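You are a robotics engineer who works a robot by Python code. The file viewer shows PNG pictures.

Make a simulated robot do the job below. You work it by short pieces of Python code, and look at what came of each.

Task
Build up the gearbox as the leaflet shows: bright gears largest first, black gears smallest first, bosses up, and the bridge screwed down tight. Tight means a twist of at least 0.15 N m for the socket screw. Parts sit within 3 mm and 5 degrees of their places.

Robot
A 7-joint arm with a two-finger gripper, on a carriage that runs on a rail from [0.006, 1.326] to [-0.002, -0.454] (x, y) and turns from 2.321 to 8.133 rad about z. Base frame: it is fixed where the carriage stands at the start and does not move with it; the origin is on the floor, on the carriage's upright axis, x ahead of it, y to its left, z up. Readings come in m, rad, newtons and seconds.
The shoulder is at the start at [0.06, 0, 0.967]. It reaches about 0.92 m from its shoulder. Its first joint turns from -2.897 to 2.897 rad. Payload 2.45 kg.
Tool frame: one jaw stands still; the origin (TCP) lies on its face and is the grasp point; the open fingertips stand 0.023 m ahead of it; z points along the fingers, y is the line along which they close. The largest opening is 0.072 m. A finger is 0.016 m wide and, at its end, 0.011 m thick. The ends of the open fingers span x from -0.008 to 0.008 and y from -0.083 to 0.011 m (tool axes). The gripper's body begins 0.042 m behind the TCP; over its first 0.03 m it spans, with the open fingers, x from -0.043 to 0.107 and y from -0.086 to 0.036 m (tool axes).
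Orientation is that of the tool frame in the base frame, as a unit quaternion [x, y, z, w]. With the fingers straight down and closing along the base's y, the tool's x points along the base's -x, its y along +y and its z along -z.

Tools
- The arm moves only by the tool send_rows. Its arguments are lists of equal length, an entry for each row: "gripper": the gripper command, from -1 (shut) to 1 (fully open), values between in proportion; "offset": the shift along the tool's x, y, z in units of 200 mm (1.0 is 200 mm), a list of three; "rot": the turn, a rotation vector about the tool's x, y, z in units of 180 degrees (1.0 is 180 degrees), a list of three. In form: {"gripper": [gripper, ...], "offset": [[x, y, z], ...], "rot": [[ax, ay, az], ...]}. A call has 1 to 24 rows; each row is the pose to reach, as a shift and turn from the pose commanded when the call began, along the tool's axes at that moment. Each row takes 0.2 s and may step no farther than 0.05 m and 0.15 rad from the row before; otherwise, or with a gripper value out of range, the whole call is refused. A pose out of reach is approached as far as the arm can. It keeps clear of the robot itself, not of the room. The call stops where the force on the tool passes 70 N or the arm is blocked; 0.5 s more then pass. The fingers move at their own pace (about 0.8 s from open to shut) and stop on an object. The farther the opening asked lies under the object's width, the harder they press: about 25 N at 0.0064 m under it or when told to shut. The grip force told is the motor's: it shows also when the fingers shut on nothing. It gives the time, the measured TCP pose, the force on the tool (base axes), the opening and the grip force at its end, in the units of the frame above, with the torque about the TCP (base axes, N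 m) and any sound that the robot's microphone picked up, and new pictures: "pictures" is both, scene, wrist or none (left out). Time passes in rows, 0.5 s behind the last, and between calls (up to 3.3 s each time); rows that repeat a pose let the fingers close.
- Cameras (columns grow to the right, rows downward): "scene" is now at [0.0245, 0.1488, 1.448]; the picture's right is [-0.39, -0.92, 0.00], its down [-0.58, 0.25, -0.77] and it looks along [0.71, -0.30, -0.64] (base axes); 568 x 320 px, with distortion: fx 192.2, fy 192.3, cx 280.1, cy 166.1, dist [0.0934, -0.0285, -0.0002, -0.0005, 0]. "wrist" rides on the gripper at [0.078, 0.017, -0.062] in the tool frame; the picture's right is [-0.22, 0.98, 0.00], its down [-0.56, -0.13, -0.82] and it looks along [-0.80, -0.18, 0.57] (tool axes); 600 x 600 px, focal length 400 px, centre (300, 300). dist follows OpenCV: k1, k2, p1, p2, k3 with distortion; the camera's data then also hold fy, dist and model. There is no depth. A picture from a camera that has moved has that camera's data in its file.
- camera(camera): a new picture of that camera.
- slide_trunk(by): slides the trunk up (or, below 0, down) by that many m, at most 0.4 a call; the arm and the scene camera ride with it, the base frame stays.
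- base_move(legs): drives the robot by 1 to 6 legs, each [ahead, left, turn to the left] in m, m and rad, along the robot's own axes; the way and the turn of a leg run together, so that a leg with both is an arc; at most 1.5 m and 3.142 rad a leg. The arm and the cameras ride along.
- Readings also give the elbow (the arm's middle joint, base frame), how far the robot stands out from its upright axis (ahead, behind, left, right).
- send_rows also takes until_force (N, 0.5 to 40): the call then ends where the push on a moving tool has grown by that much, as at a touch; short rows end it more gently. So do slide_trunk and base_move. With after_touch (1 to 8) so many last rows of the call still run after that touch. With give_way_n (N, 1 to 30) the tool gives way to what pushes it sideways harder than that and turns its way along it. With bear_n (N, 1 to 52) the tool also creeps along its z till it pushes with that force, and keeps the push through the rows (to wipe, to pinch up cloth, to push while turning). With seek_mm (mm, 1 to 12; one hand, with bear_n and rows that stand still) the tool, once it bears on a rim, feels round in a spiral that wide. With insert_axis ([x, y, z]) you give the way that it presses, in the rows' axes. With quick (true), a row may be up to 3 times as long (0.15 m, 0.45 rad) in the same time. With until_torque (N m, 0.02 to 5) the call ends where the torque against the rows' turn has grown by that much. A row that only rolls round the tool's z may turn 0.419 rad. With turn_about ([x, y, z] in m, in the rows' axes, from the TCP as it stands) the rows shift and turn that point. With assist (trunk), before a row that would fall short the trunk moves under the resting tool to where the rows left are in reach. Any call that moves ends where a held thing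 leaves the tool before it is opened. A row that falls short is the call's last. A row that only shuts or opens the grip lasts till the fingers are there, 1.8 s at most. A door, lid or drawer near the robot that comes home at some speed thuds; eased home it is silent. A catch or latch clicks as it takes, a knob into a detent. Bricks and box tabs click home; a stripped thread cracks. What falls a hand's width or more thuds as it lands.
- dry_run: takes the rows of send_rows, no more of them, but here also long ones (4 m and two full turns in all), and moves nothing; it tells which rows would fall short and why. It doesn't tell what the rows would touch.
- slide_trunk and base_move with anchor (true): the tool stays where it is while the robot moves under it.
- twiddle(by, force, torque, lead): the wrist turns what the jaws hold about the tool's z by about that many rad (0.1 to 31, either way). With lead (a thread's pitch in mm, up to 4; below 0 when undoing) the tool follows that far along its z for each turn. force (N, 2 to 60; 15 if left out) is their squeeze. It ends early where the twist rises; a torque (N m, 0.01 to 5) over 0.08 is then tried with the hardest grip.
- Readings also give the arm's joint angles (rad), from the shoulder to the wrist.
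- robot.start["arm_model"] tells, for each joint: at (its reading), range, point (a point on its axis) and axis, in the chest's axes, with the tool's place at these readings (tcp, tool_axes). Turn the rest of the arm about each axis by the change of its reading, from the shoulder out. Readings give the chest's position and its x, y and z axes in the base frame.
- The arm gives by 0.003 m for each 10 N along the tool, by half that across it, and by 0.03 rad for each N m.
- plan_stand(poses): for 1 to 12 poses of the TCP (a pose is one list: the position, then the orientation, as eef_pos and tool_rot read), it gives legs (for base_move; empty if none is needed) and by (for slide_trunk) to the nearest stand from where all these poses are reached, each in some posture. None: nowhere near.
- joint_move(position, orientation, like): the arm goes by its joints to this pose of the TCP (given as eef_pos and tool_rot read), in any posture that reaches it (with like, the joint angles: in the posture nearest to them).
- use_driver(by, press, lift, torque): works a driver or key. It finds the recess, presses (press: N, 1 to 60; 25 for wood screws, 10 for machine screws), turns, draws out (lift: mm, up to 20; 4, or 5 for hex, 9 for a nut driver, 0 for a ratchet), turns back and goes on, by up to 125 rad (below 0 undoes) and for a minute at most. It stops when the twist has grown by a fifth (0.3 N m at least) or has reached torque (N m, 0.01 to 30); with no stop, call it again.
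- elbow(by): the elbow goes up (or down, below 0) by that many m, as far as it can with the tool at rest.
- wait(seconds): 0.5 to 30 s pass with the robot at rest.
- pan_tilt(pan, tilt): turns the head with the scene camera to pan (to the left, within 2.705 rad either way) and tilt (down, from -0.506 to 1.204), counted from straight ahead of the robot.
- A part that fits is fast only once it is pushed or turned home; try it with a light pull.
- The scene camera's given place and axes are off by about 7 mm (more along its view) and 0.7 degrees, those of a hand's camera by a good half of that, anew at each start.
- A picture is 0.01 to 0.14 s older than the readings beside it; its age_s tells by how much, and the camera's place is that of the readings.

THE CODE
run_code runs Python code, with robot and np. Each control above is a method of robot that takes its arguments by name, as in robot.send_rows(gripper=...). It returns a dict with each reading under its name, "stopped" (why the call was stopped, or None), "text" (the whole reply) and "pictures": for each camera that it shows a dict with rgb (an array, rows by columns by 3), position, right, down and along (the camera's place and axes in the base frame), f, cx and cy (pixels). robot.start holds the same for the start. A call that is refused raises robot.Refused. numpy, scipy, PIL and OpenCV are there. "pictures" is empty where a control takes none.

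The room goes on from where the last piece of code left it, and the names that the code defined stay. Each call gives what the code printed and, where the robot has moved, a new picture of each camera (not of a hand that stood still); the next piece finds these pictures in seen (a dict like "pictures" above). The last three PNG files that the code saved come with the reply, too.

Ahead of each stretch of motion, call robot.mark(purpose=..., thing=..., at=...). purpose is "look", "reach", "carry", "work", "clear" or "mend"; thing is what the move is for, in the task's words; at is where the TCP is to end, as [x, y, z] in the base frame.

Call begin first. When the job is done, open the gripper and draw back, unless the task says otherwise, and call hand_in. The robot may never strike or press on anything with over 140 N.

Request:
begin()

```text
The code runs in /workdir/runs/start0.
time_s: 0.0
eef_pos: [0.2174, -0.4218, 1.1465]
tool_rot: [0.0, 1.0, 0.0, 0.0]
contact_force: [0.1, -0.9, -0.2]
torque: [-0.03, 0.01, -0.01]
finger_gap: 0.0719
grip_force: 0.0
joint angles: [1.19, 0.216, -0.031, 1.553, -0.485, 1.641, -1.714]
elbow: [0.1064, -0.1158, 1.3528]
trunk travel left (down, up): [-0.45, 0.14]
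robot x, y, heading: [-0.0001, 0.0, -0.002]
stands out: [0.276, 0.228, 1.537, 0.664]
chest position: [-0.0003, -0.0003, 0.9666]
chest axes: [[1.0, 0.0, 0.0], [0.0, 1.0, 0.0], [0.0, 0.0, 1.0]]
head pan, tilt: [-0.401, 0.688]
at 0 s; pictures: scene, wrist
```

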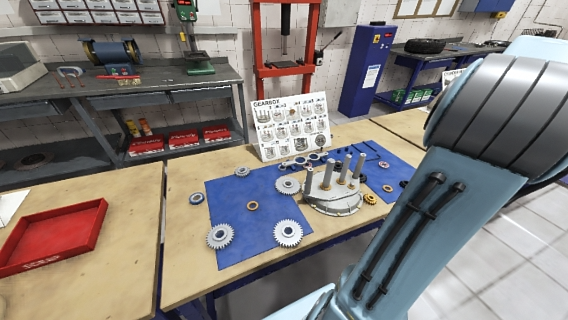

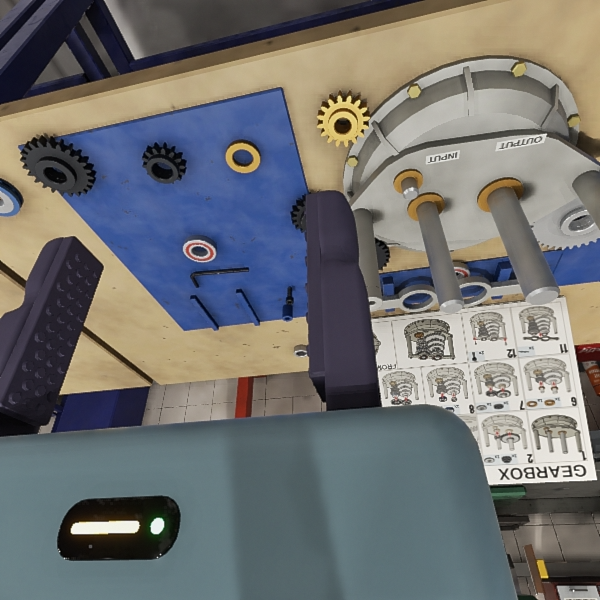

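```python
import numpy as np, cv2, os
from PIL import Image
s=robot.start
for k,v in s.items():
    if k!='pictures': print(k, v)
for k,p in s['pictures'].items():
    print(k,{a:b for a,b in p.items() if a!='rgb'}, p['rgb'].shape)
print(os.getcwd(), os.listdir('.'))
print([a for a in dir(robot) if not a.startswith('_')])
sc=s['pictures']['scene']['rgb']; w=s['pictures']['wrist']['rgb']
Image.fromarray(sc[80:280,170:430]).resize((1300,1000),Image.BICUBIC).save('a.png')
Image.fromarray(w[::-1,::-1]).resize((1200,1200),Image.BICUBIC).save('b.png')
```

```text
stopped None
text time_s: 0.0
eef_pos: [0.2174, -0.4218, 1.1465]
tool_rot: [0.0, 1.0, 0.0, 0.0]
contact_force: [0.1, -0.9, -0.2]
torque: [-0.03, 0.01, -0.01]
finger_gap: 0.0719
grip_force: 0.0
joint angles: [1.19, 0.216, -0.031, 1.553, -0.485, 1.641, -1.714]
elbow: [0.1064, -0.1158, 1.3528]
trunk travel left (down, up): [-0.45, 0.14]
robot x, y, heading: [-0.0001, 0.0, -0.002]
stands out: [0.276, 0.228, 1.537, 0.664]
chest position: [-0.0003, -0.0003, 0.9666]
chest axes: [[1.0, 0.0, 0.0], [0.0, 1.0, 0.0], [0.0, 0.0, 1.0]]
head pan, tilt: [-0.401, 0.688]
time_s 0.0
eef_pos [0.2174, -0.4218, 1.1465]
tool_rot [0.0, 1.0, 0.0, 0.0]
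contact_force [0.1, -0.9, -0.2]
torque [-0.03, 0.01, -0.01]
finger_gap 0.0719
grip_force 0.0
joint angles [1.19, 0.216, -0.031, 1.553, -0.485, 1.641, -1.714]
elbow [0.1064, -0.1158, 1.3528]
trunk travel left (down, up) [-0.45, 0.14]
robot x, y, heading [-0.0001, 0.0, -0.002]
stands out [0.276, 0.228, 1.537, 0.664]
chest position [-0.0003, -0.0003, 0.9666]
chest axes [[1.0, 0.0, 0.0], [0.0, 1.0, 0.0], [0.0, 0.0, 1.0]]
head pan, tilt [-0.401, 0.688]
arm_model {'at': [1.18962, 0.21712, -0.03211, 1.55282, -0.48468, 1.64043, -1.71409], 'range': [[-2.86234, 2.86234], [-1.46608, 2.05949], [-2.56563, 2.56563], [0.03491, 2.56563], [-2.86234, 2.86234], [-2.86234, 2.86234], [-3.00197, 3.00197]], 'point': [[0.06, 0.0, -0.1684], [0.06, 0.0, 0.0], [0.0698, -0.0243, 0.1189], [0.1053, -0.1163, 0.3881], [0.1429, -0.2189, 0.4051], [0.2166, -0.4219, 0.3616], [0.2167, -0.4219, 0.2916]], 'axis': [[0.0, 0.0, -1.0], [0.9282, 0.3721, 0.0], [0.0801, -0.1999, 0.9765], [0.9394, 0.3428, -0.0069], [0.3348, -0.9213, -0.1976], [0.8573, -0.1242, -0.4996], [0.0006, -0.0001, -1.0]], 'slides': [False, False, False, False, False, False, False], 'tcp': [0.2167, -0.4219, 0.18], 'tool_axes': [[-1.0, 0.0006, -0.0006], [0.0006, 1.0, -0.0001], [0.0006, -0.0001, -1.0]]}
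scene {'position': array([0.0245, 0.1488, 1.448 ]), 'right': array([-0.3904, -0.9207,  0.    ]), 'down': array([-0.5847,  0.2479, -0.7724]), 'along': array([ 0.7111, -0.3015, -0.6351]), 'f': 192.2, 'cx': 280.1, 'cy': 166.1, 'fy': 192.3, 'dist': array([ 0.0934, -0.0285, -0.0002, -0.0005,  0.    ]), 'model': 'radial', 'age_s': 0.097} (320, 568, 3)
wrist {'position': array([ 0.1406, -0.4061,  1.2092]), 'right': array([ 0.219 ,  0.9757, -0.0011]), 'down': array([ 0.558 , -0.1244,  0.8204]), 'along': array([ 0.8004, -0.1803, -0.5717]), 'f': 399.6, 'cx': 300.0, 'cy': 300.0, 'age_s': 0.114} (600, 600, 3)
/workdir/runs/start0 ['now.json', '.link', '.new', '.mark', '.shown', 'printed.txt', 'pics']
['Refused', 'start']
at 0 s; pictures: a.png, b.png
```

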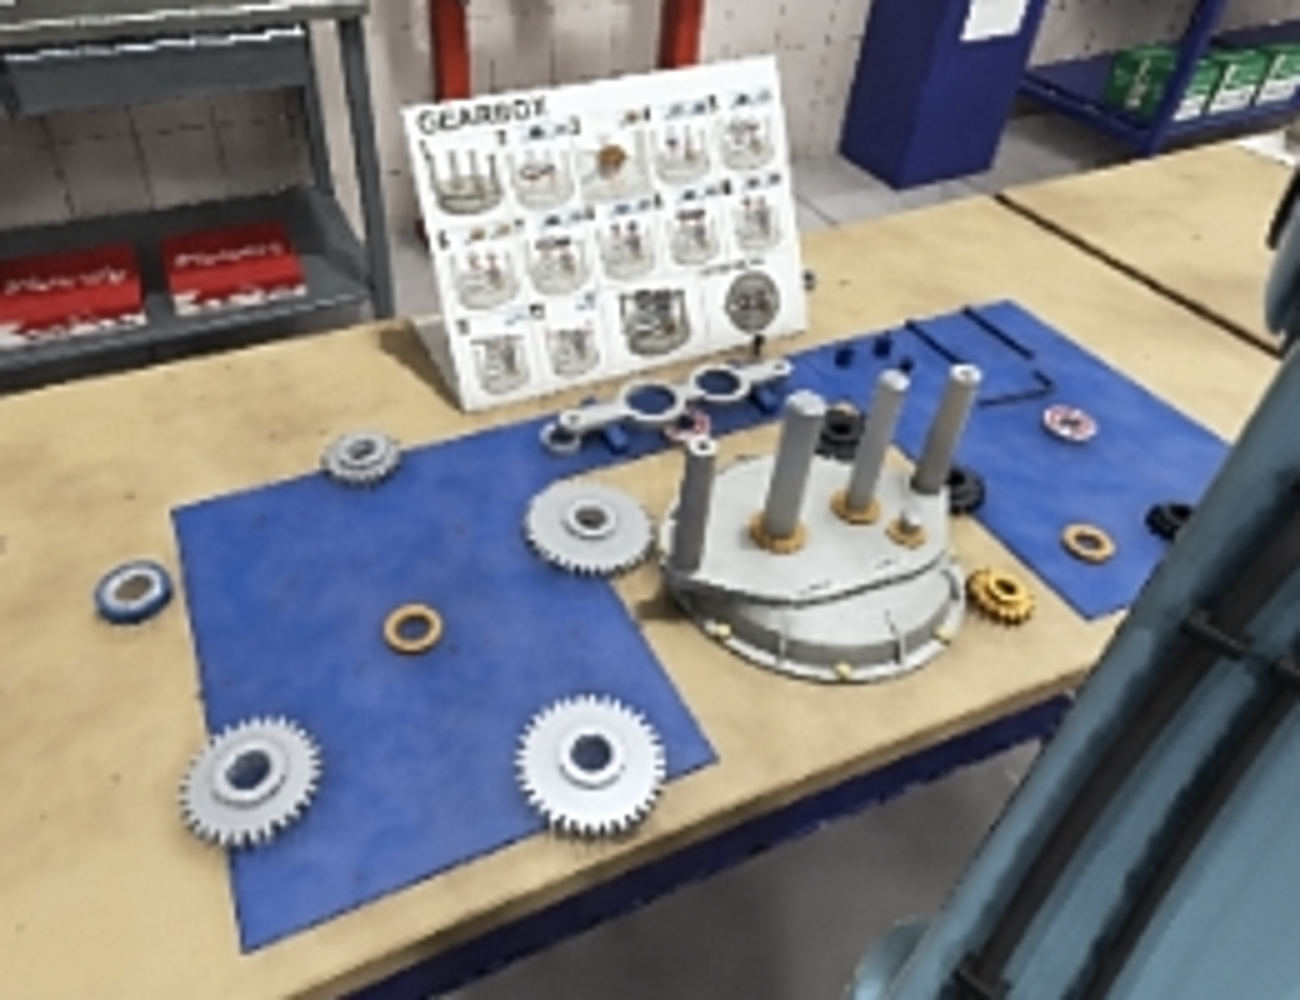

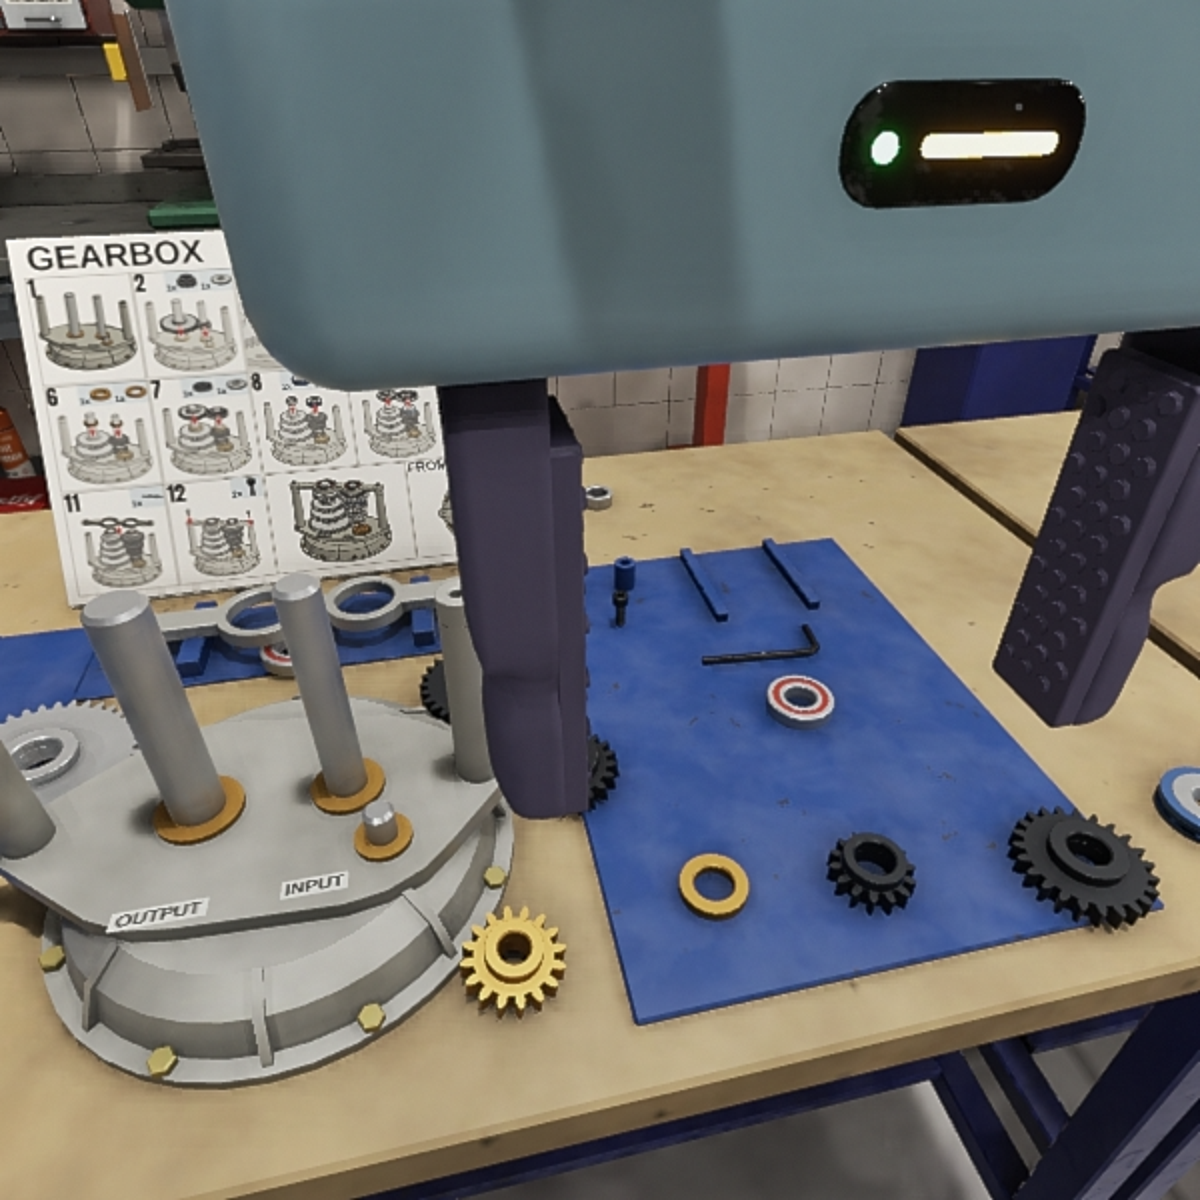

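```python
from scipy.spatial.transform import Rotation as Rot
import pickle, time
np.set_printoptions(precision=4,suppress=True,linewidth=160)
def camR(p): return np.array([p['right'],p['down'],p['along']]).T
def ray(p,u,v):
    if 'dist' in p and p.get('dist') is not None:
        K=np.array([[p['f'],0,p['cx']],[0,p.get('fy',p['f']),p['cy']],[0,0,1.]])
        x,y=cv2.undistortPoints(np.array([[[u,v]]],float),K,np.array(p['dist']))[0,0]
    else: x,y=(u-p['cx'])/p['f'],(v-p['cy'])/p['f']
    d=camR(p)@np.array([x,y,1.]); return np.array(p['position'],float),d/np.linalg.norm(d)
def proj(p,X):
    X=np.atleast_2d(X); c=(X-np.array(p['position']))@camR(p)
    x=c[:,0]/c[:,2]; y=c[:,1]/c[:,2]
    if 'dist' in p and p.get('dist') is not None:
        k1,k2,p1,p2,k3=p['dist']; r2=x*x+y*y; f=1+k1*r2+k2*r2**2+k3*r2**3
        x,y=x*f+2*p1*x*y+p2*(r2+2*x*x), y*f+p1*(r2+2*y*y)+2*p2*x*y
    return np.stack([p['f']*x+p['cx'],p.get('fy',p['f'])*y+p['cy']],1)
def onz(p,u,v,z):
    o,d=ray(p,u,v); return o+d*(z-o[2])/d[2]
def tri(obs):
    A=np.zeros((3,3));b=np.zeros(3);rs=[]
    for p,u,v in obs:
        o,d=ray(p,u,v);M=np.eye(3)-np.outer(d,d);A+=M;b+=M@o;rs.append((o,M))
    X=np.linalg.solve(A,b); return X,[round(float(np.linalg.norm(M@(X-o))),4) for o,M in rs]
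S0=s['pictures']['scene'];W0=s['pictures']['wrist']
fa=lambda x,y:((x+.5)/5-.5+170,(y+.5)/5-.5+80)
fb=lambda x,y:(599-((x+.5)/2-.5),599-((y+.5)/2-.5))
pairs={'outtop':((803,403),(115,606)),'intop':((893,378),(298,586)),'stub':((909,517),(380,812)),'gold':((1003,586),(515,945)),'washer':((1088,541),(714,882)),
'bear':((1069,420),(800,694)),'matc':((1090,618),(638,1023)),'matfar':((1010,299),(832,538)),'leafTL':((403,107),(6,240)),'leafBL':((465,410),(68,606)),'blackS':((1172,512),(875,855)),'tabl':((997,197),(885,432))}
for k,(a,b) in pairs.items():
    print(k,*tri([(S0,*fa(*a)),(W0,*fb(*b))]))
```

```text
outtop [ 0.4857 -0.2542  0.9959] [0.0021, 0.0021]
intop [ 0.4845 -0.3357  0.9962] [0.0024, 0.0024]
stub [ 0.4454 -0.3553  0.8731] [0.002, 0.002]
gold [ 0.3851 -0.4164  0.8237] [0.0024, 0.0024]
washer [ 0.4061 -0.5343  0.8117] [0.002, 0.002]
bear [ 0.5444 -0.6507  0.8127] [0.0014, 0.0014]
matc [ 0.3404 -0.4711  0.8074] [0.0028, 0.0028]
matfar [ 0.7719 -0.7911  0.7966] [0.0003, 0.0003]
leafTL [ 0.9527 -0.0829  1.079 ] [0.007, 0.007]
leafBL [ 0.8021 -0.0797  0.8086] [0.0065, 0.0065]
blackS [ 0.408  -0.6383  0.8058] [0.0031, 0.0031]
tabl [ 1.     -0.976   0.7978] [0.0008, 0.0008]
at 0 s; pictures: none, as the robot has not moved
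```

```python
def ortho(p,z,x0,x1,y0,y1,res=0.001,grid=0.05):
    # image: up = +x, right = -y
    xs=np.arange(x1,x0,-res); ys=np.arange(y1,y0,-res)
    X,Y=np.meshgrid(xs,ys,indexing='ij')
    P=np.stack([X.ravel(),Y.ravel(),np.full(X.size,z)],1)
    uv=proj(p,P).astype(np.float32)
    bad=((P-np.array(p['position']))@np.array(p['along']))<0.01
    uv[bad]=-100
    im=cv2.remap(np.ascontiguousarray(p['rgb']),uv[:,0].reshape(X.shape),uv[:,1].reshape(X.shape),cv2.INTER_CUBIC)
    if grid:
        for x in np.arange(np.ceil(x0/grid)*grid,x1,grid):
            r=int(round((x1-x)/res)); cv2.line(im,(0,r),(12,r),(255,0,0),1); cv2.putText(im,'%.3f'%x,(14,r+4),0,0.4,(255,0,0),1)
        for y in np.arange(np.ceil(y0/grid)*grid,y1,grid):
            c=int(round((y1-y)/res)); cv2.line(im,(c,0),(c,12),(255,0,0),1); cv2.putText(im,'%.2f'%y,(c-20,24),0,0.4,(255,0,0),1)
    return im
def save(im,n): Image.fromarray(im).save(n)
save(ortho(S0,0.81,0.25,1.0,-0.95,0.4),'a.png')
save(ortho(W0,0.81,0.25,1.0,-0.95,0.4),'b.png')
```

```text
at 0 s; pictures: a.png, b.png
```

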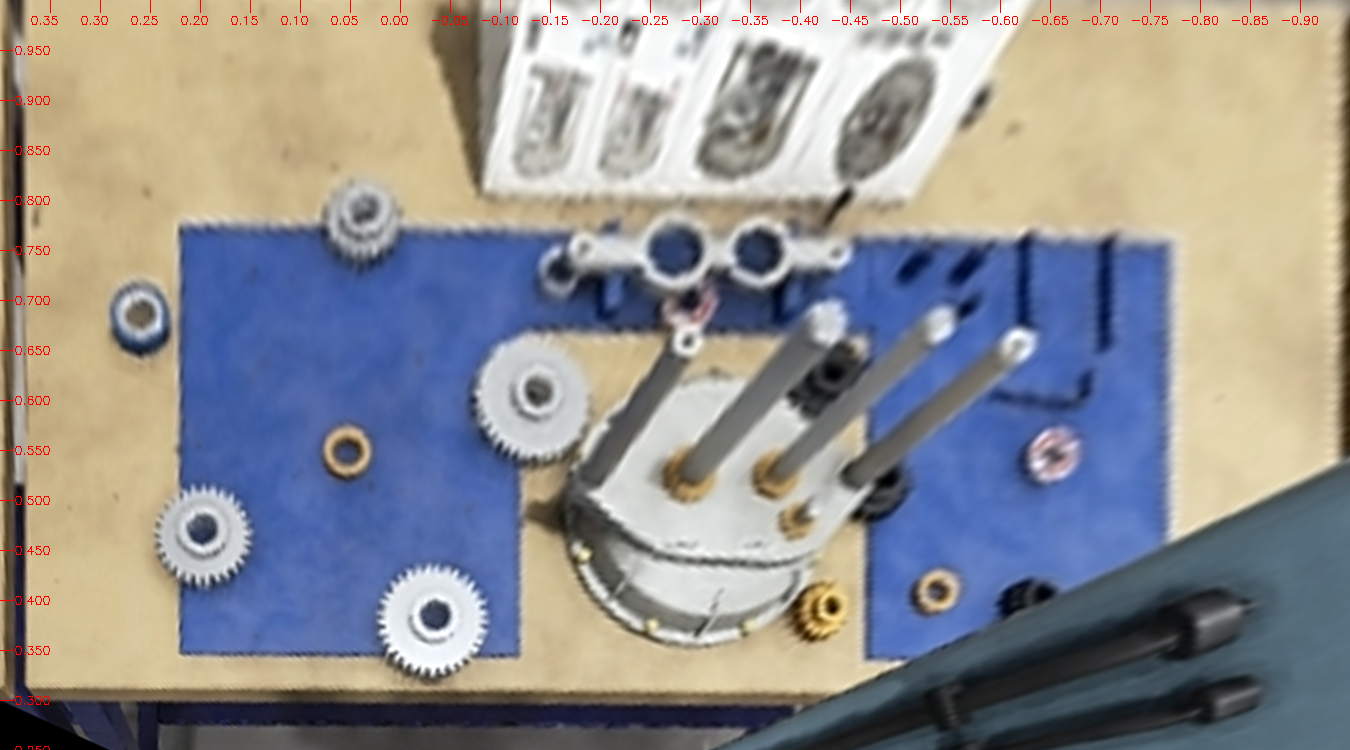

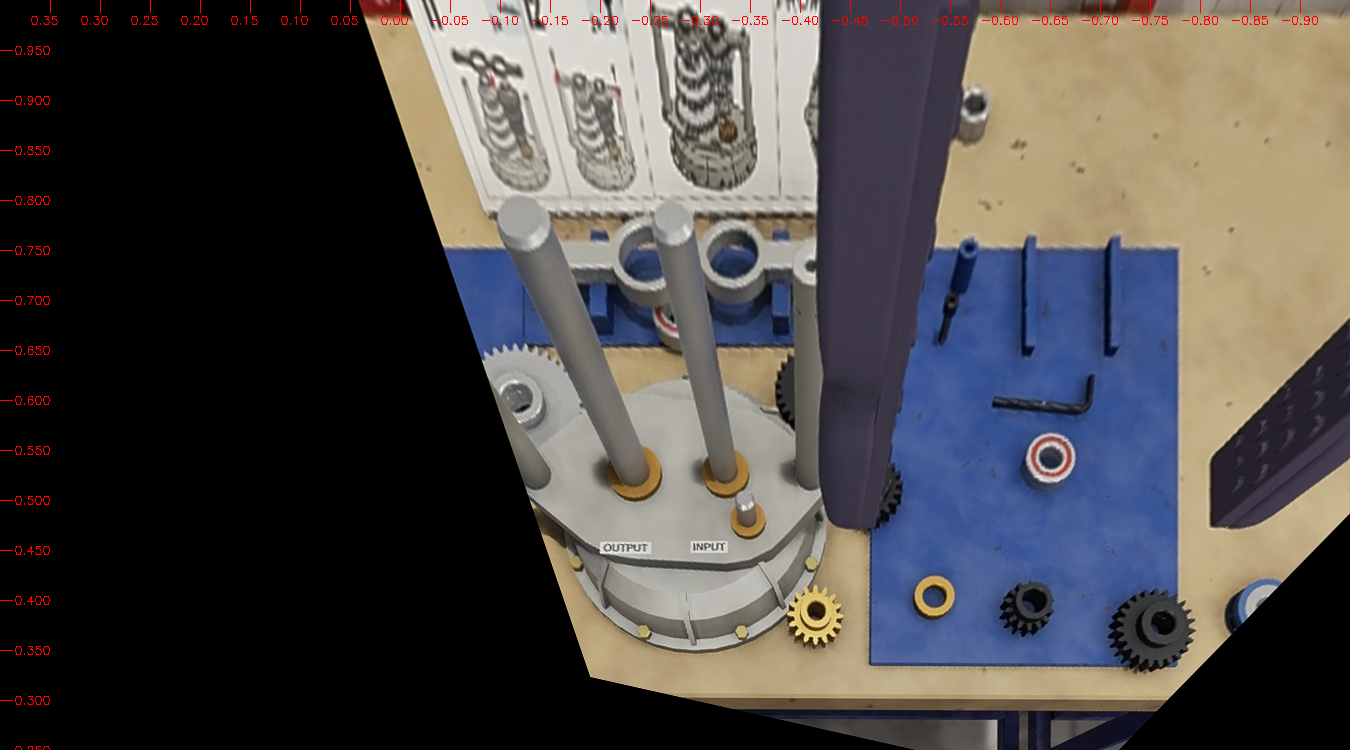

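```python
wi=W0['rgb'][::-1,::-1]
Image.fromarray(wi[110:310,0:230]).resize((1380,1200),Image.LANCZOS).save('a.png')
Image.fromarray(sc[88:168,245:340]).resize((1330,1120),Image.LANCZOS).save('b.png')
print(open('now.json').read()[:1500]); print(os.listdir('pics'))
```

```text
{"scene": "pics/001_scene", "wrist": "pics/001_wrist"}
['001_scene.png', '000_scene.png', '000_wrist.json', '000_scene.json', '001_wrist.json', '001_wrist.png', '000_wrist.png', '001_scene.json']
at 0 s; pictures: a.png, b.png
```

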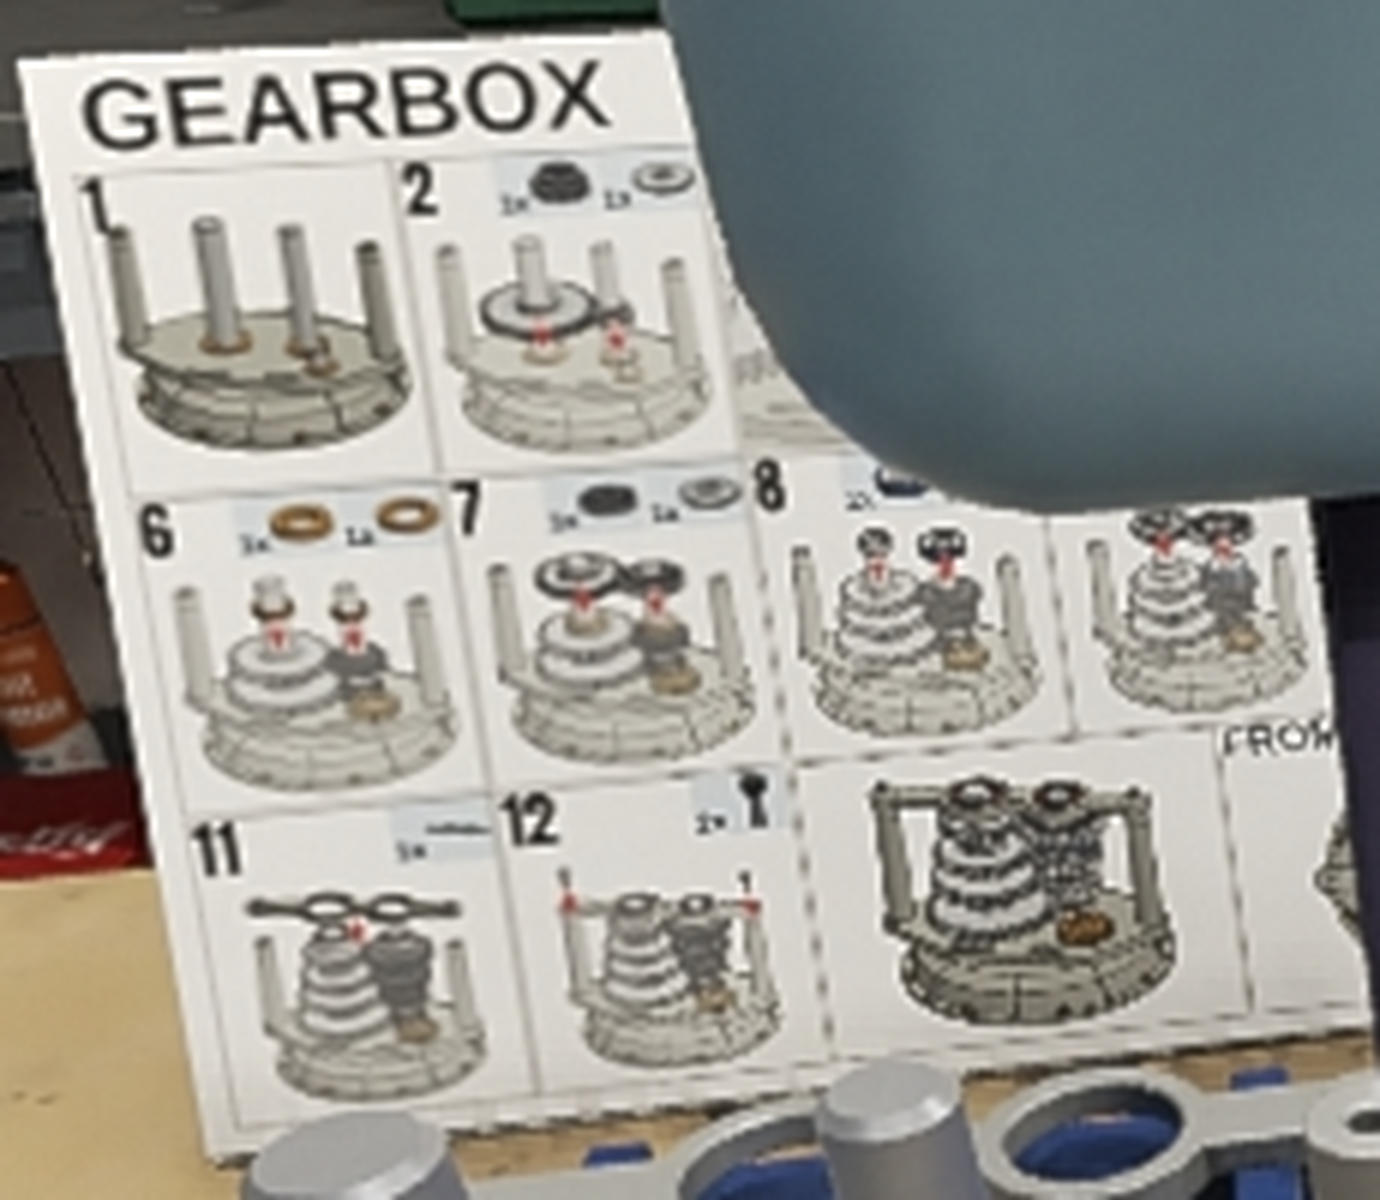

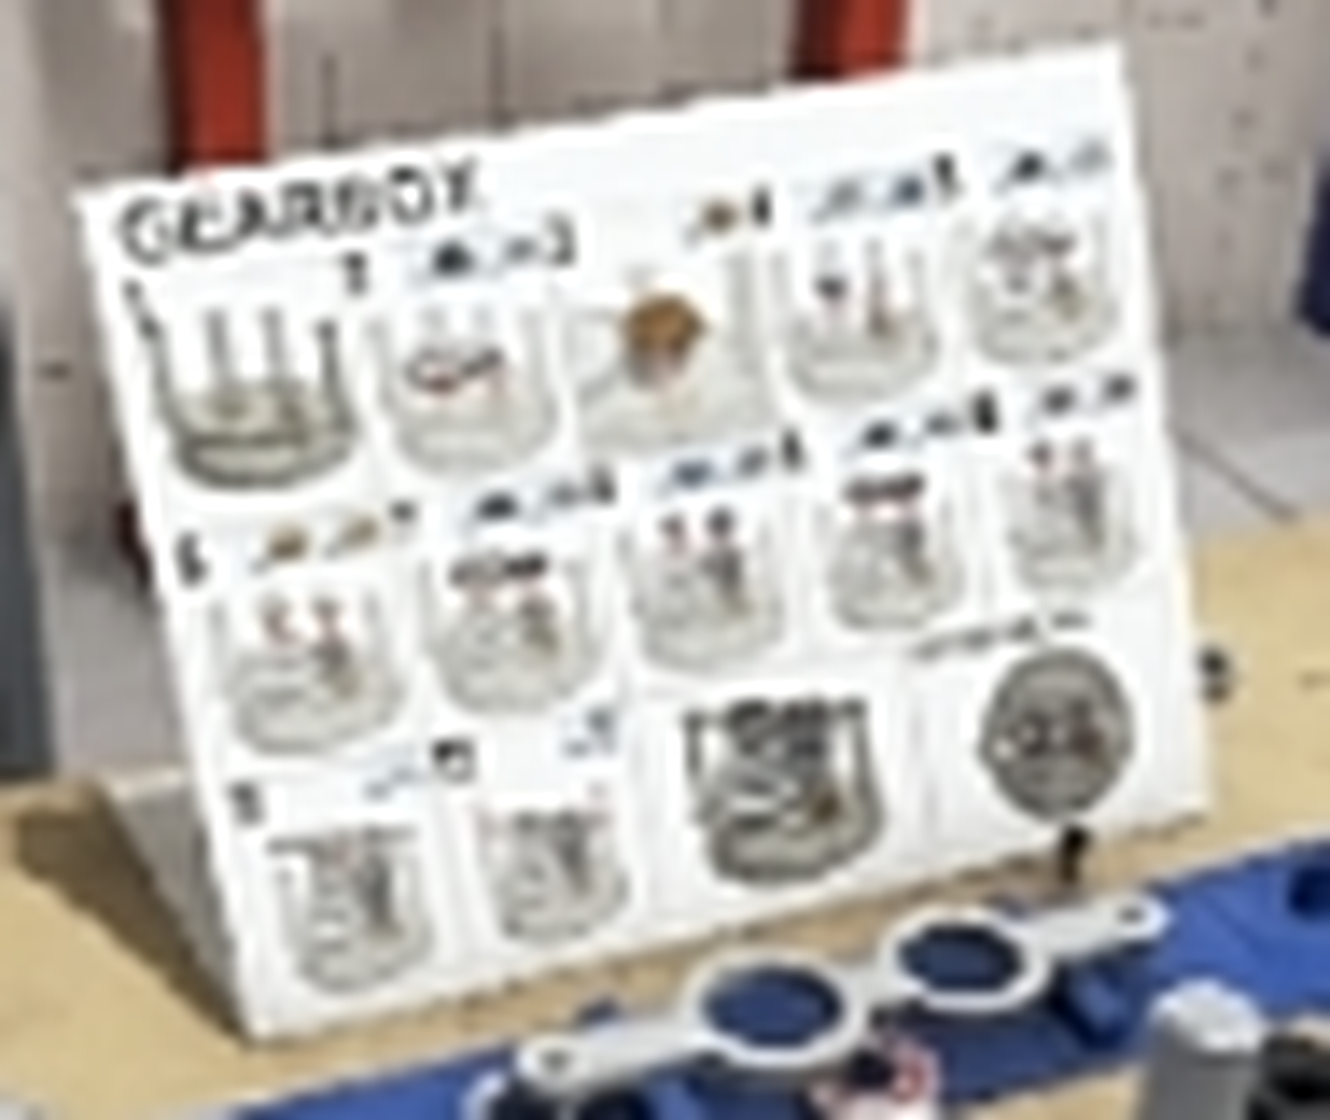

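```python
from scipy.spatial.transform import Slerp
last=dict(s); LOG=[]; PICS=[]
def cur(): return np.array(last['eef_pos'],float), Rot.from_quat(last['tool_rot'])
R0=Rot.from_quat([0,1,0,0])
def ori(yaw=0,pitch=0):
    # yaw about base z (deg); pitch>0: fingers lean away from the camera side (camera looks higher)
    return Rot.from_euler('z',yaw,degrees=True)*R0*Rot.from_euler('y',-pitch,degrees=True)
print(ori(0,20).as_matrix())
def g_of(gap): return float(np.clip(gap/0.072*2-1,-1,1))
GRIP=[1.0]
def keep(r,name=None):
    global last
    last=r; LOG.append(r['text'])
    for k,p in r.get('pictures',{}).items():
        p=dict(p); p['cam']=k; p['tp']=np.array(r['eef_pos']); p['tq']=np.array(r['tool_rot']); p['gap']=r['finger_gap']; p['name']=name
        PICS.append(p)
    return r
def brief(r):
    p,R=np.array(r['eef_pos']),Rot.from_quat(r['tool_rot'])
    e=(R*R0.inv()).as_euler('xyz',degrees=True)
    print('t',r['time_s'],'pos',p,'rpy',e.round(2),'F',r['contact_force'],'T',r['torque'],'gap',r['finger_gap'],'gf',r['grip_force'],'stop',r['stopped'])
    std={'time_s','eef_pos','tool_rot','contact_force','torque','finger_gap','grip_force','joint angles','elbow','trunk travel left (down, up)','robot x, y, heading','stands out','chest position','chest axes','head pan, tilt'}
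    for l in r['text'].split('\n'):
        if l.split(':')[0] not in std: print('   |',l)
def plan(wps,v=0.04,w=0.13,rad=0.04,ease=True,start=None,gstart=None):
    # wps: list of (pos,Rot or None,grip or None); returns list of (pos,Rot,grip) rows on a rounded path
    p0,Rr=cur() if start is None else start
    P=[p0];Rs=[Rr];G=[GRIP[0] if gstart is None else gstart]
    for wp in wps:
        P.append(np.array(wp[0],float));Rs.append(wp[1] if len(wp)>1 and wp[1] is not None else Rs[-1]);G.append(wp[2] if len(wp)>2 and wp[2] is not None else G[-1])
    P=np.array(P);n=len(P)-1
    T=np.r_[0,np.cumsum([max(np.linalg.norm(P[i+1]-P[i])/v,(Rs[i].inv()*Rs[i+1]).magnitude()/w,1e-3) for i in range(n)])]
    sl=Slerp(T,Rot.concatenate(Rs))
    def lin(t): return np.array([np.interp(t,T,P[:,k]) for k in range(3)])
    def pos(t):
        for i in range(1,n):
            la=np.linalg.norm(P[i]-P[i-1]);lb=np.linalg.norm(P[i+1]-P[i])
            if la<1e-6 or lb<1e-6: continue
            ta=(T[i]-T[i-1])*min(0.5,rad/la);tb=(T[i+1]-T[i])*min(0.5,rad/lb)
            if ta>0 and T[i]-ta<t<T[i]+tb:
                u=0.5*(t-T[i]+ta)/ta if t<T[i] else 0.5+0.5*(t-T[i])/tb
                return (1-u)**2*lin(T[i]-ta)+2*u*(1-u)*P[i]+u*u*lin(T[i]+tb)
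        return lin(t)
    N=int(np.ceil(T[-1]+(1.5 if ease and T[-1]>1 else 0)))
    while True:
        sp=np.ones(N)
        if ease and N>=3: sp[0]=0.55; sp[-1]=0.35; sp[-2]=0.75
        ts=np.cumsum(sp)/sp.sum()*T[-1]; ts[-1]=T[-1]
        rows=[(pos(t),sl(min(t,T[-1])),float(np.interp(t,T,G))) for t in ts]
        pp=[(p0,Rr)]+[(a,b) for a,b,c in rows]
        if all(np.linalg.norm(pp[i+1][0]-pp[i][0])<0.0495 and (pp[i][1].inv()*pp[i+1][1]).magnitude()<0.148 for i in range(N)): return rows
        N+=1
def args(rows,base=None):
    p0,Rr=cur() if base is None else base
    return dict(gripper=[float(g) for _,_,g in rows],offset=[(Rr.inv().apply(p-p0)/0.2).tolist() for p,_,_ in rows],rot=[((Rr.inv()*R).as_rotvec()/np.pi).tolist() for _,R,_ in rows])
def send(rows,pictures='wrist',name=None,quiet=False,**kw):
    base=None; nch=int(np.ceil(len(rows)/24)); sz=int(np.ceil(len(rows)/nch))
    for i in range(0,len(rows),sz):
        ch=rows[i:i+sz]; lastc=i+sz>=len(rows)
        a=args(ch,base)
        if lastc and pictures: a['pictures']=pictures
        r=keep(robot.send_rows(**a,**kw),name); GRIP[0]=ch[-1][2]; base=(ch[-1][0],ch[-1][1])
        if r['stopped']: break
    if not quiet: brief(r)
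    return r
def go(wps,v=0.04,w=0.13,rad=0.04,**kw): return send(plan(wps,v,w,rad),**kw)
def dry(wps):
    rows=[(np.array(w[0],float),w[1],1.0) for w in wps]
    r=robot.dry_run(**args(rows)); print(r['text'] if isinstance(r,dict) else r)
def wp(): return [p for p in PICS if p['cam']=='wrist'][-1]
def sp_(): return [p for p in PICS if p['cam']=='scene'][-1]
keep(dict(s),'start')
dry([((0.60,-0.40,1.12),ori(10,15)),((0.60,-0.2,1.12),ori(10,15))])
```

```text
[[-0.9397  0.      0.342 ]
 [ 0.      1.      0.    ]
 [-0.342   0.     -0.9397]]
every row is in reach
at 0 s; pictures: scene, wrist
```

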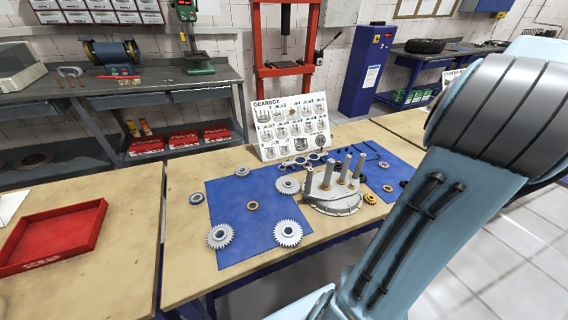

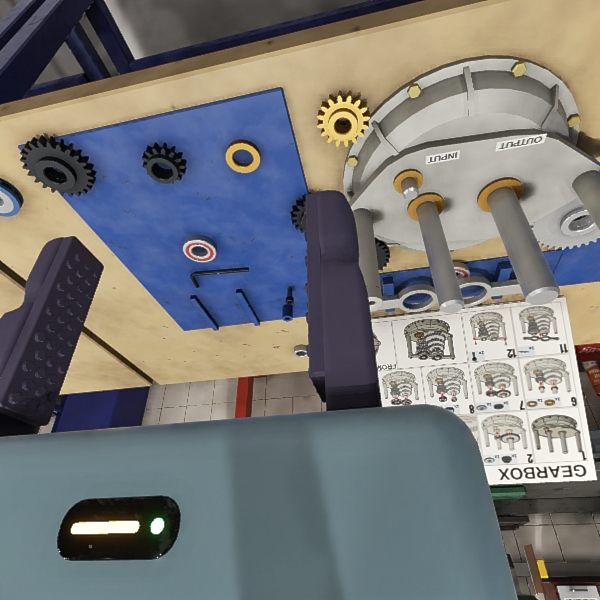

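```python
Rt=Rot.from_quat(s['tool_rot']); CAMP=Rt.inv().apply(W0['position']-np.array(s['eef_pos'])); CAMR=Rt.inv().as_matrix()@camR(W0)
print(CAMP,CAMR)
def vcam(p,R):
    M=R.as_matrix()@CAMR
    return dict(position=np.array(p)+R.apply(CAMP),right=M[:,0],down=M[:,1],along=M[:,2],f=399.6,cx=300,cy=300)
leaf=np.array([[0.795,-0.083,0.80],[0.795,-0.51,0.80],[0.94,-0.51,1.07],[0.94,-0.083,1.07]])
ims=[]
for p,R in [((0.60,-0.32,1.10),ori(12,25)),((0.62,-0.30,1.10),ori(5,30)),((0.62,-0.30,1.13),ori(5,25)),((0.64,-0.30,1.08),ori(12,35))]:
    im=W0['rgb'].copy(); c=vcam(p,R); uv=proj(c,leaf); print(c['position'])
    cv2.polylines(im,[uv.astype(np.int32)],True,(255,0,0),2); ims.append(im[::-1,::-1])
save(np.vstack([np.hstack(ims[:2]),np.hstack(ims[2:])]),'a.png')
```

```text
[ 0.0768  0.0157 -0.0627] [[-0.219  -0.558  -0.8004]
 [ 0.9757 -0.1244 -0.1803]
 [ 0.0011 -0.8204  0.5717]]
[ 0.5027 -0.3246  1.1244]
[ 0.5211 -0.2929  1.1159]
[ 0.5229 -0.2927  1.1544]
[ 0.54   -0.3052  1.0873]
at 0 s; pictures: a.png
```

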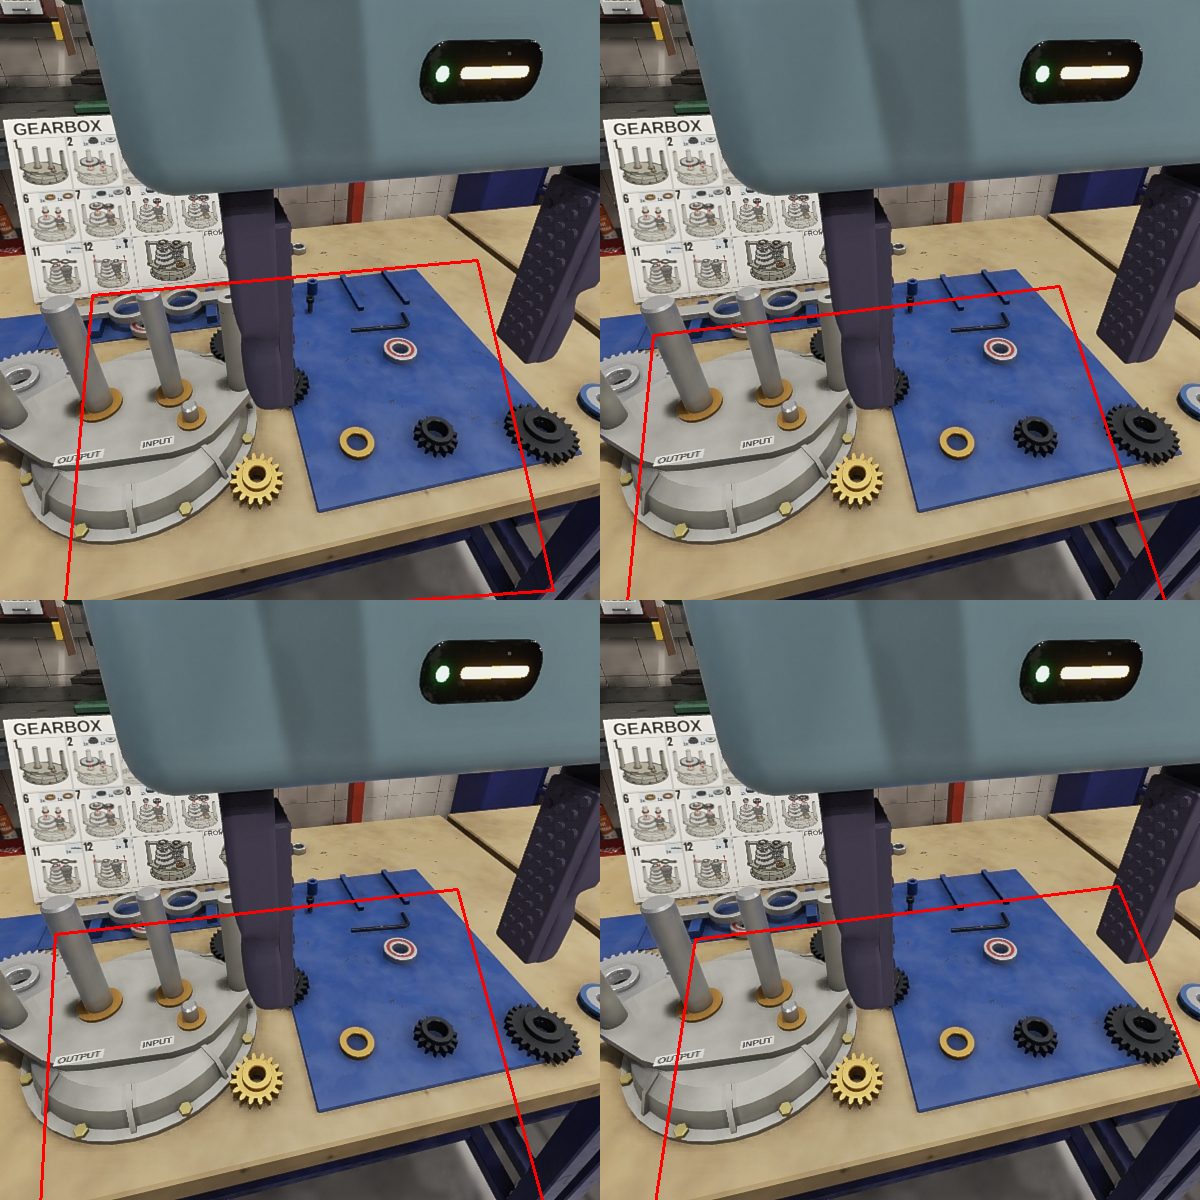

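```python
robot.mark(purpose='look',thing='leaflet',at=[0.63,-0.30,1.09])
r=go([((0.41,-0.37,1.12),ori(5,0))],name='way1')
r=go([((0.63,-0.30,1.09),ori(12,18))],name='leaf1',pictures='both')
def flip(p,scale=2,box=None,name='a.png',interp=Image.LANCZOS):
    im=p['rgb'][::-1,::-1]
    if box: im=im[box[1]:box[3],box[0]:box[2]]
    Image.fromarray(im).resize((int(im.shape[1]*scale),int(im.shape[0]*scale)),interp).save(name)
W=[p for p in PICS if p['cam']=='wrist']
flip(W[-2],2,name='a.png'); flip(W[-1],2.6,(40,180,600,600),name='b.png')
```

```text
t 1.9 pos [ 0.4094 -0.3703  1.1193] rpy [-0.11  0.12  5.04] F [-0.2, 0.3, -0.1] T [0.02, 0.02, 0.0] gap 0.0719 gf 0.1 stop None
   | joints allow a turn about the tool's z of: [6.109, -1.745]
t 4.1 pos [ 0.6297 -0.2995  1.092 ] rpy [ -0.04 -18.16  11.87] F [-0.6, 1.2, -0.3] T [-0.02, -0.03, 0.02] gap 0.0719 gf 0.1 stop None
   | joints allow a turn about the tool's z of: [5.411, -2.094]
at 4 s; pictures: scene, wrist, a.png, b.png
```

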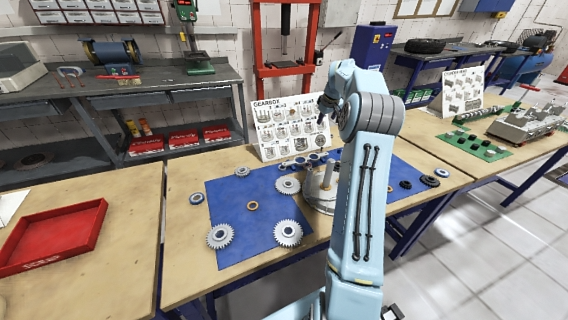

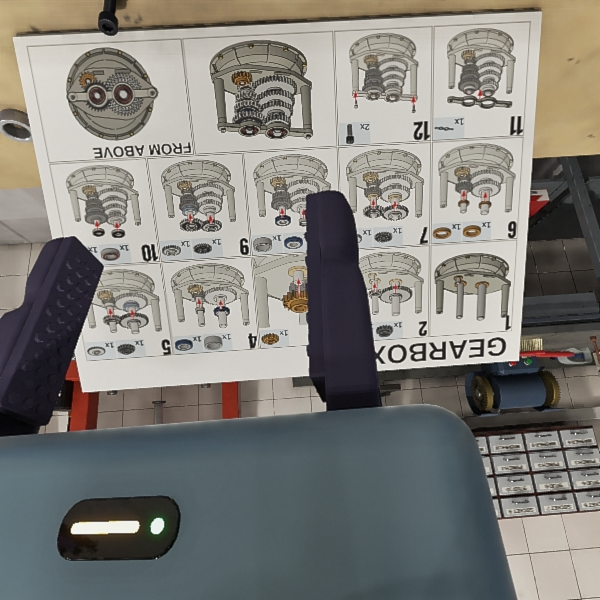

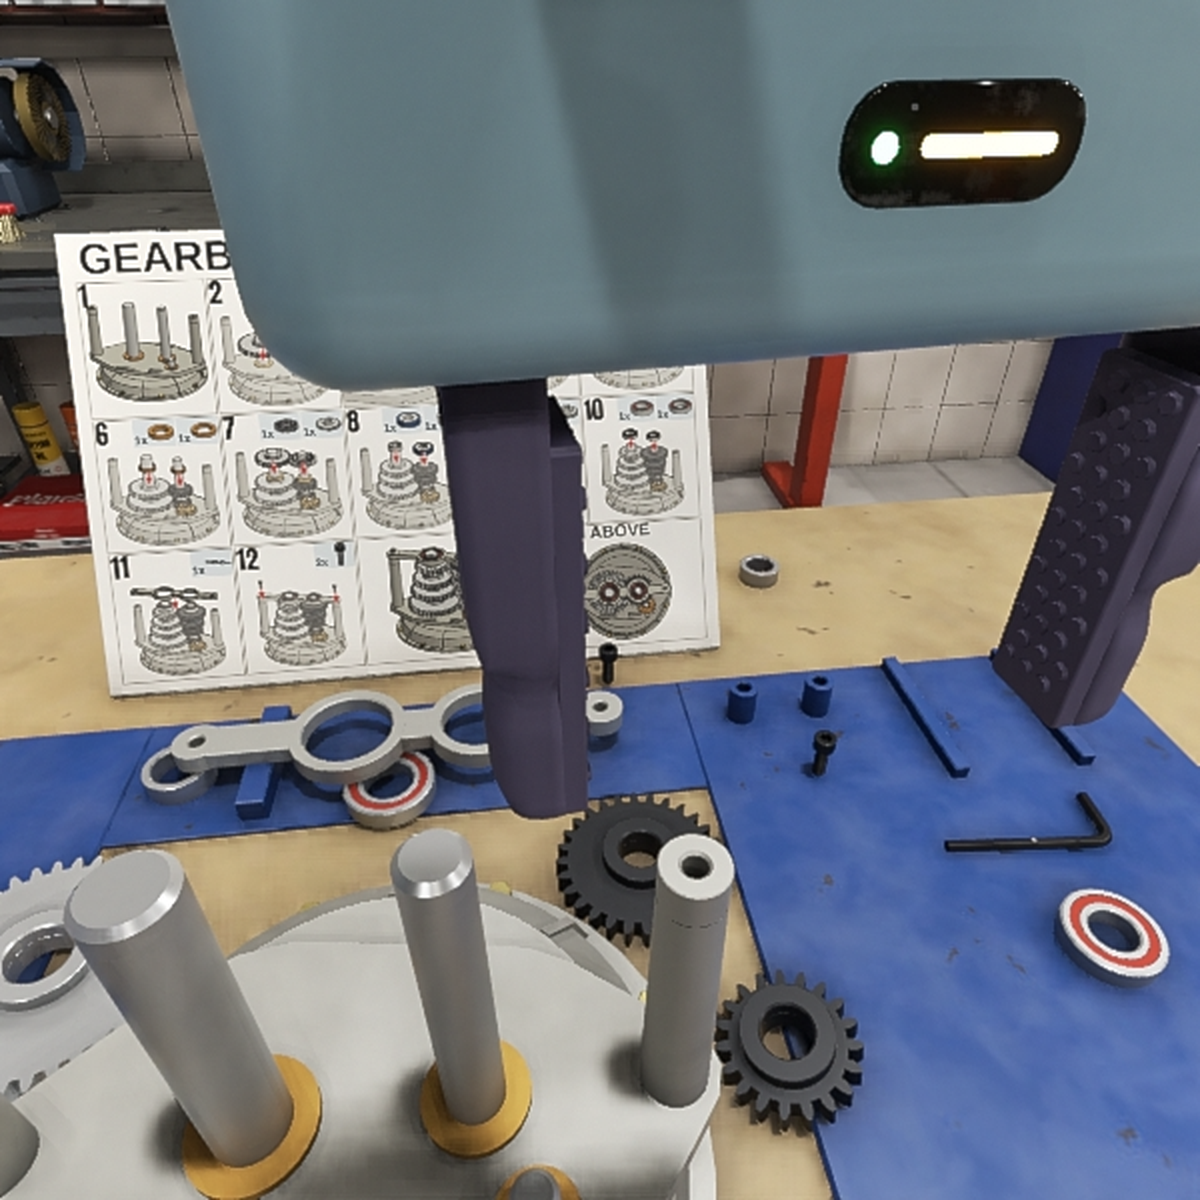

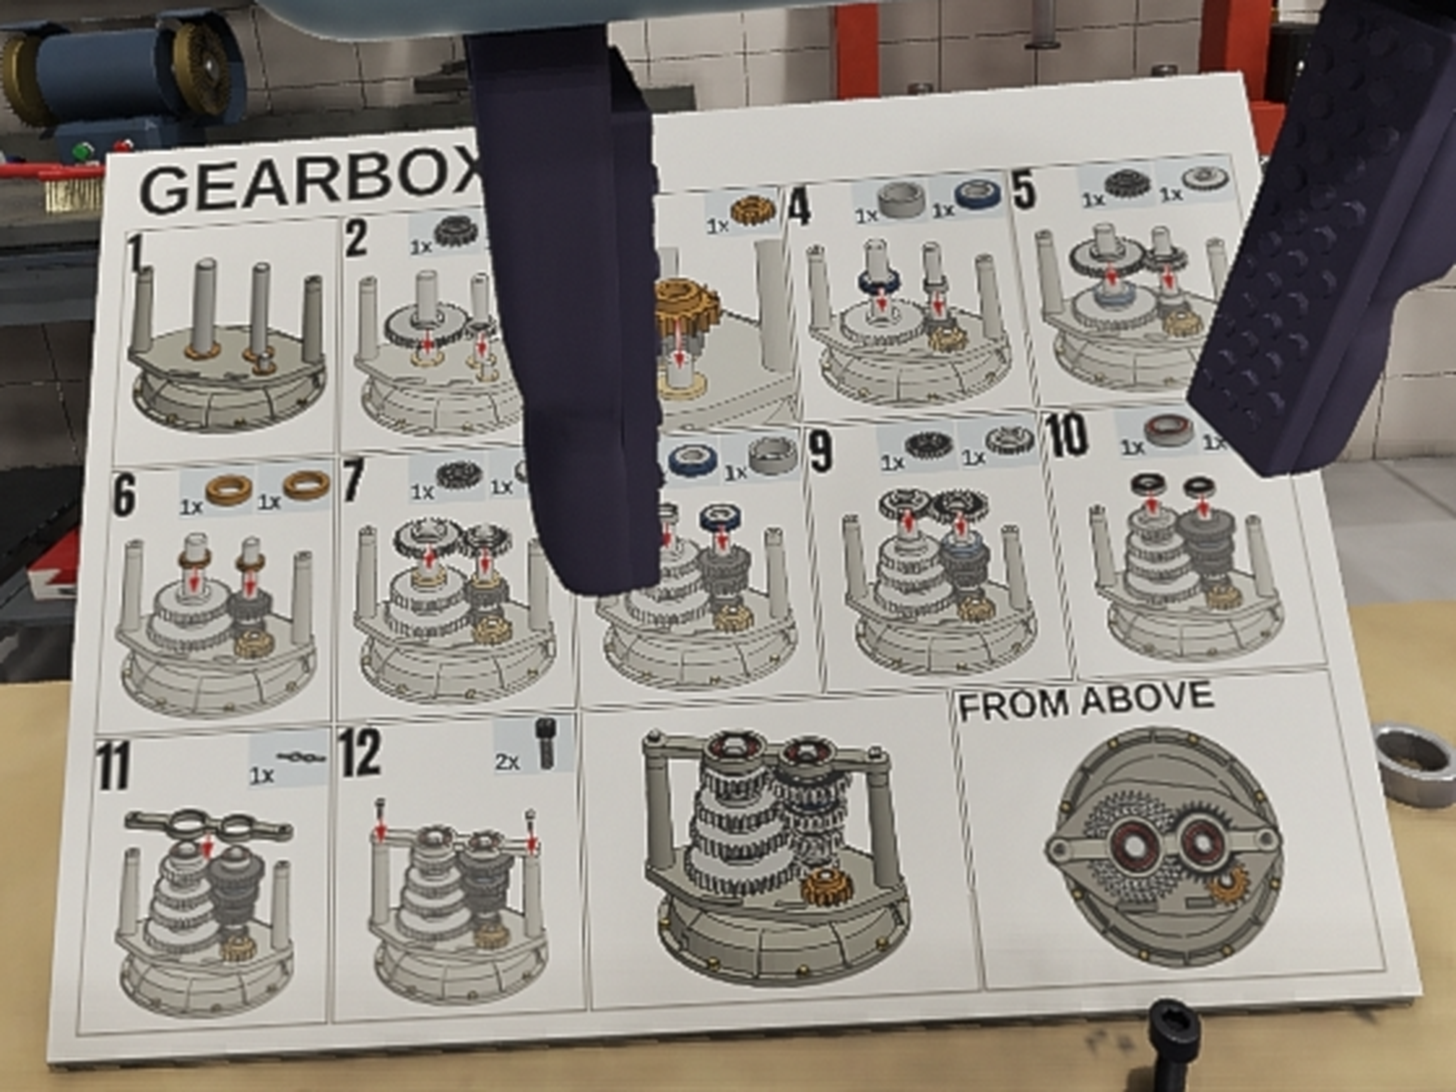

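```python
for p in PICS:
    if p['cam']=='wrist':
        Rr=Rot.from_quat(p['tq']); print(p['name'],Rr.inv().apply(p['position']-p['tp']),Rot.from_matrix(Rr.inv().as_matrix()@camR(p)).as_rotvec(degrees=True),p['age_s'])
r=robot.camera(camera='wrist'); print(r.keys()); print(r['text'])
p=r['pictures']['wrist']; print({a:b for a,b in p.items() if a!='rgb'}); print(wp()['position'], seen['wrist']['position'])
ims=[robot.camera(camera='wrist')['pictures']['wrist']['rgb'].astype(float) for i in range(4)]
print(np.std(ims,0).mean())
m=dict(rgb=np.mean(ims,0).astype(np.uint8))
flip(m,5,(270,230,540,450),name='a.png'); flip(m,5,(260,430,570,570),name='b.png')
```

```text
start [ 0.0768  0.0157 -0.0627] [-39.0989 -48.9514  93.6771] 0.114
way1 [ 0.0777  0.0181 -0.0624] [-39.0361 -48.7337  93.6753] 0.112
leaf1 [ 0.0782  0.0148 -0.0614] [-39.0506 -48.7582  93.641 ] 0.11
dict_keys(['stopped', 'text', 'taken', 'pictures'])
taken
{'position': array([ 0.5352, -0.3042,  1.1259]), 'right': array([0.0016, 0.9978, 0.0665]), 'down': array([ 0.2965, -0.064 ,  0.9529]), 'along': array([ 0.955 ,  0.0181, -0.296 ]), 'f': 399.6, 'cx': 300.0, 'cy': 300.0, 'age_s': 0.11}
[ 0.5352 -0.3042  1.1259] [ 0.5352 -0.3042  1.1259]
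3.209534043252946
at 4 s; pictures: a.png, b.png
```

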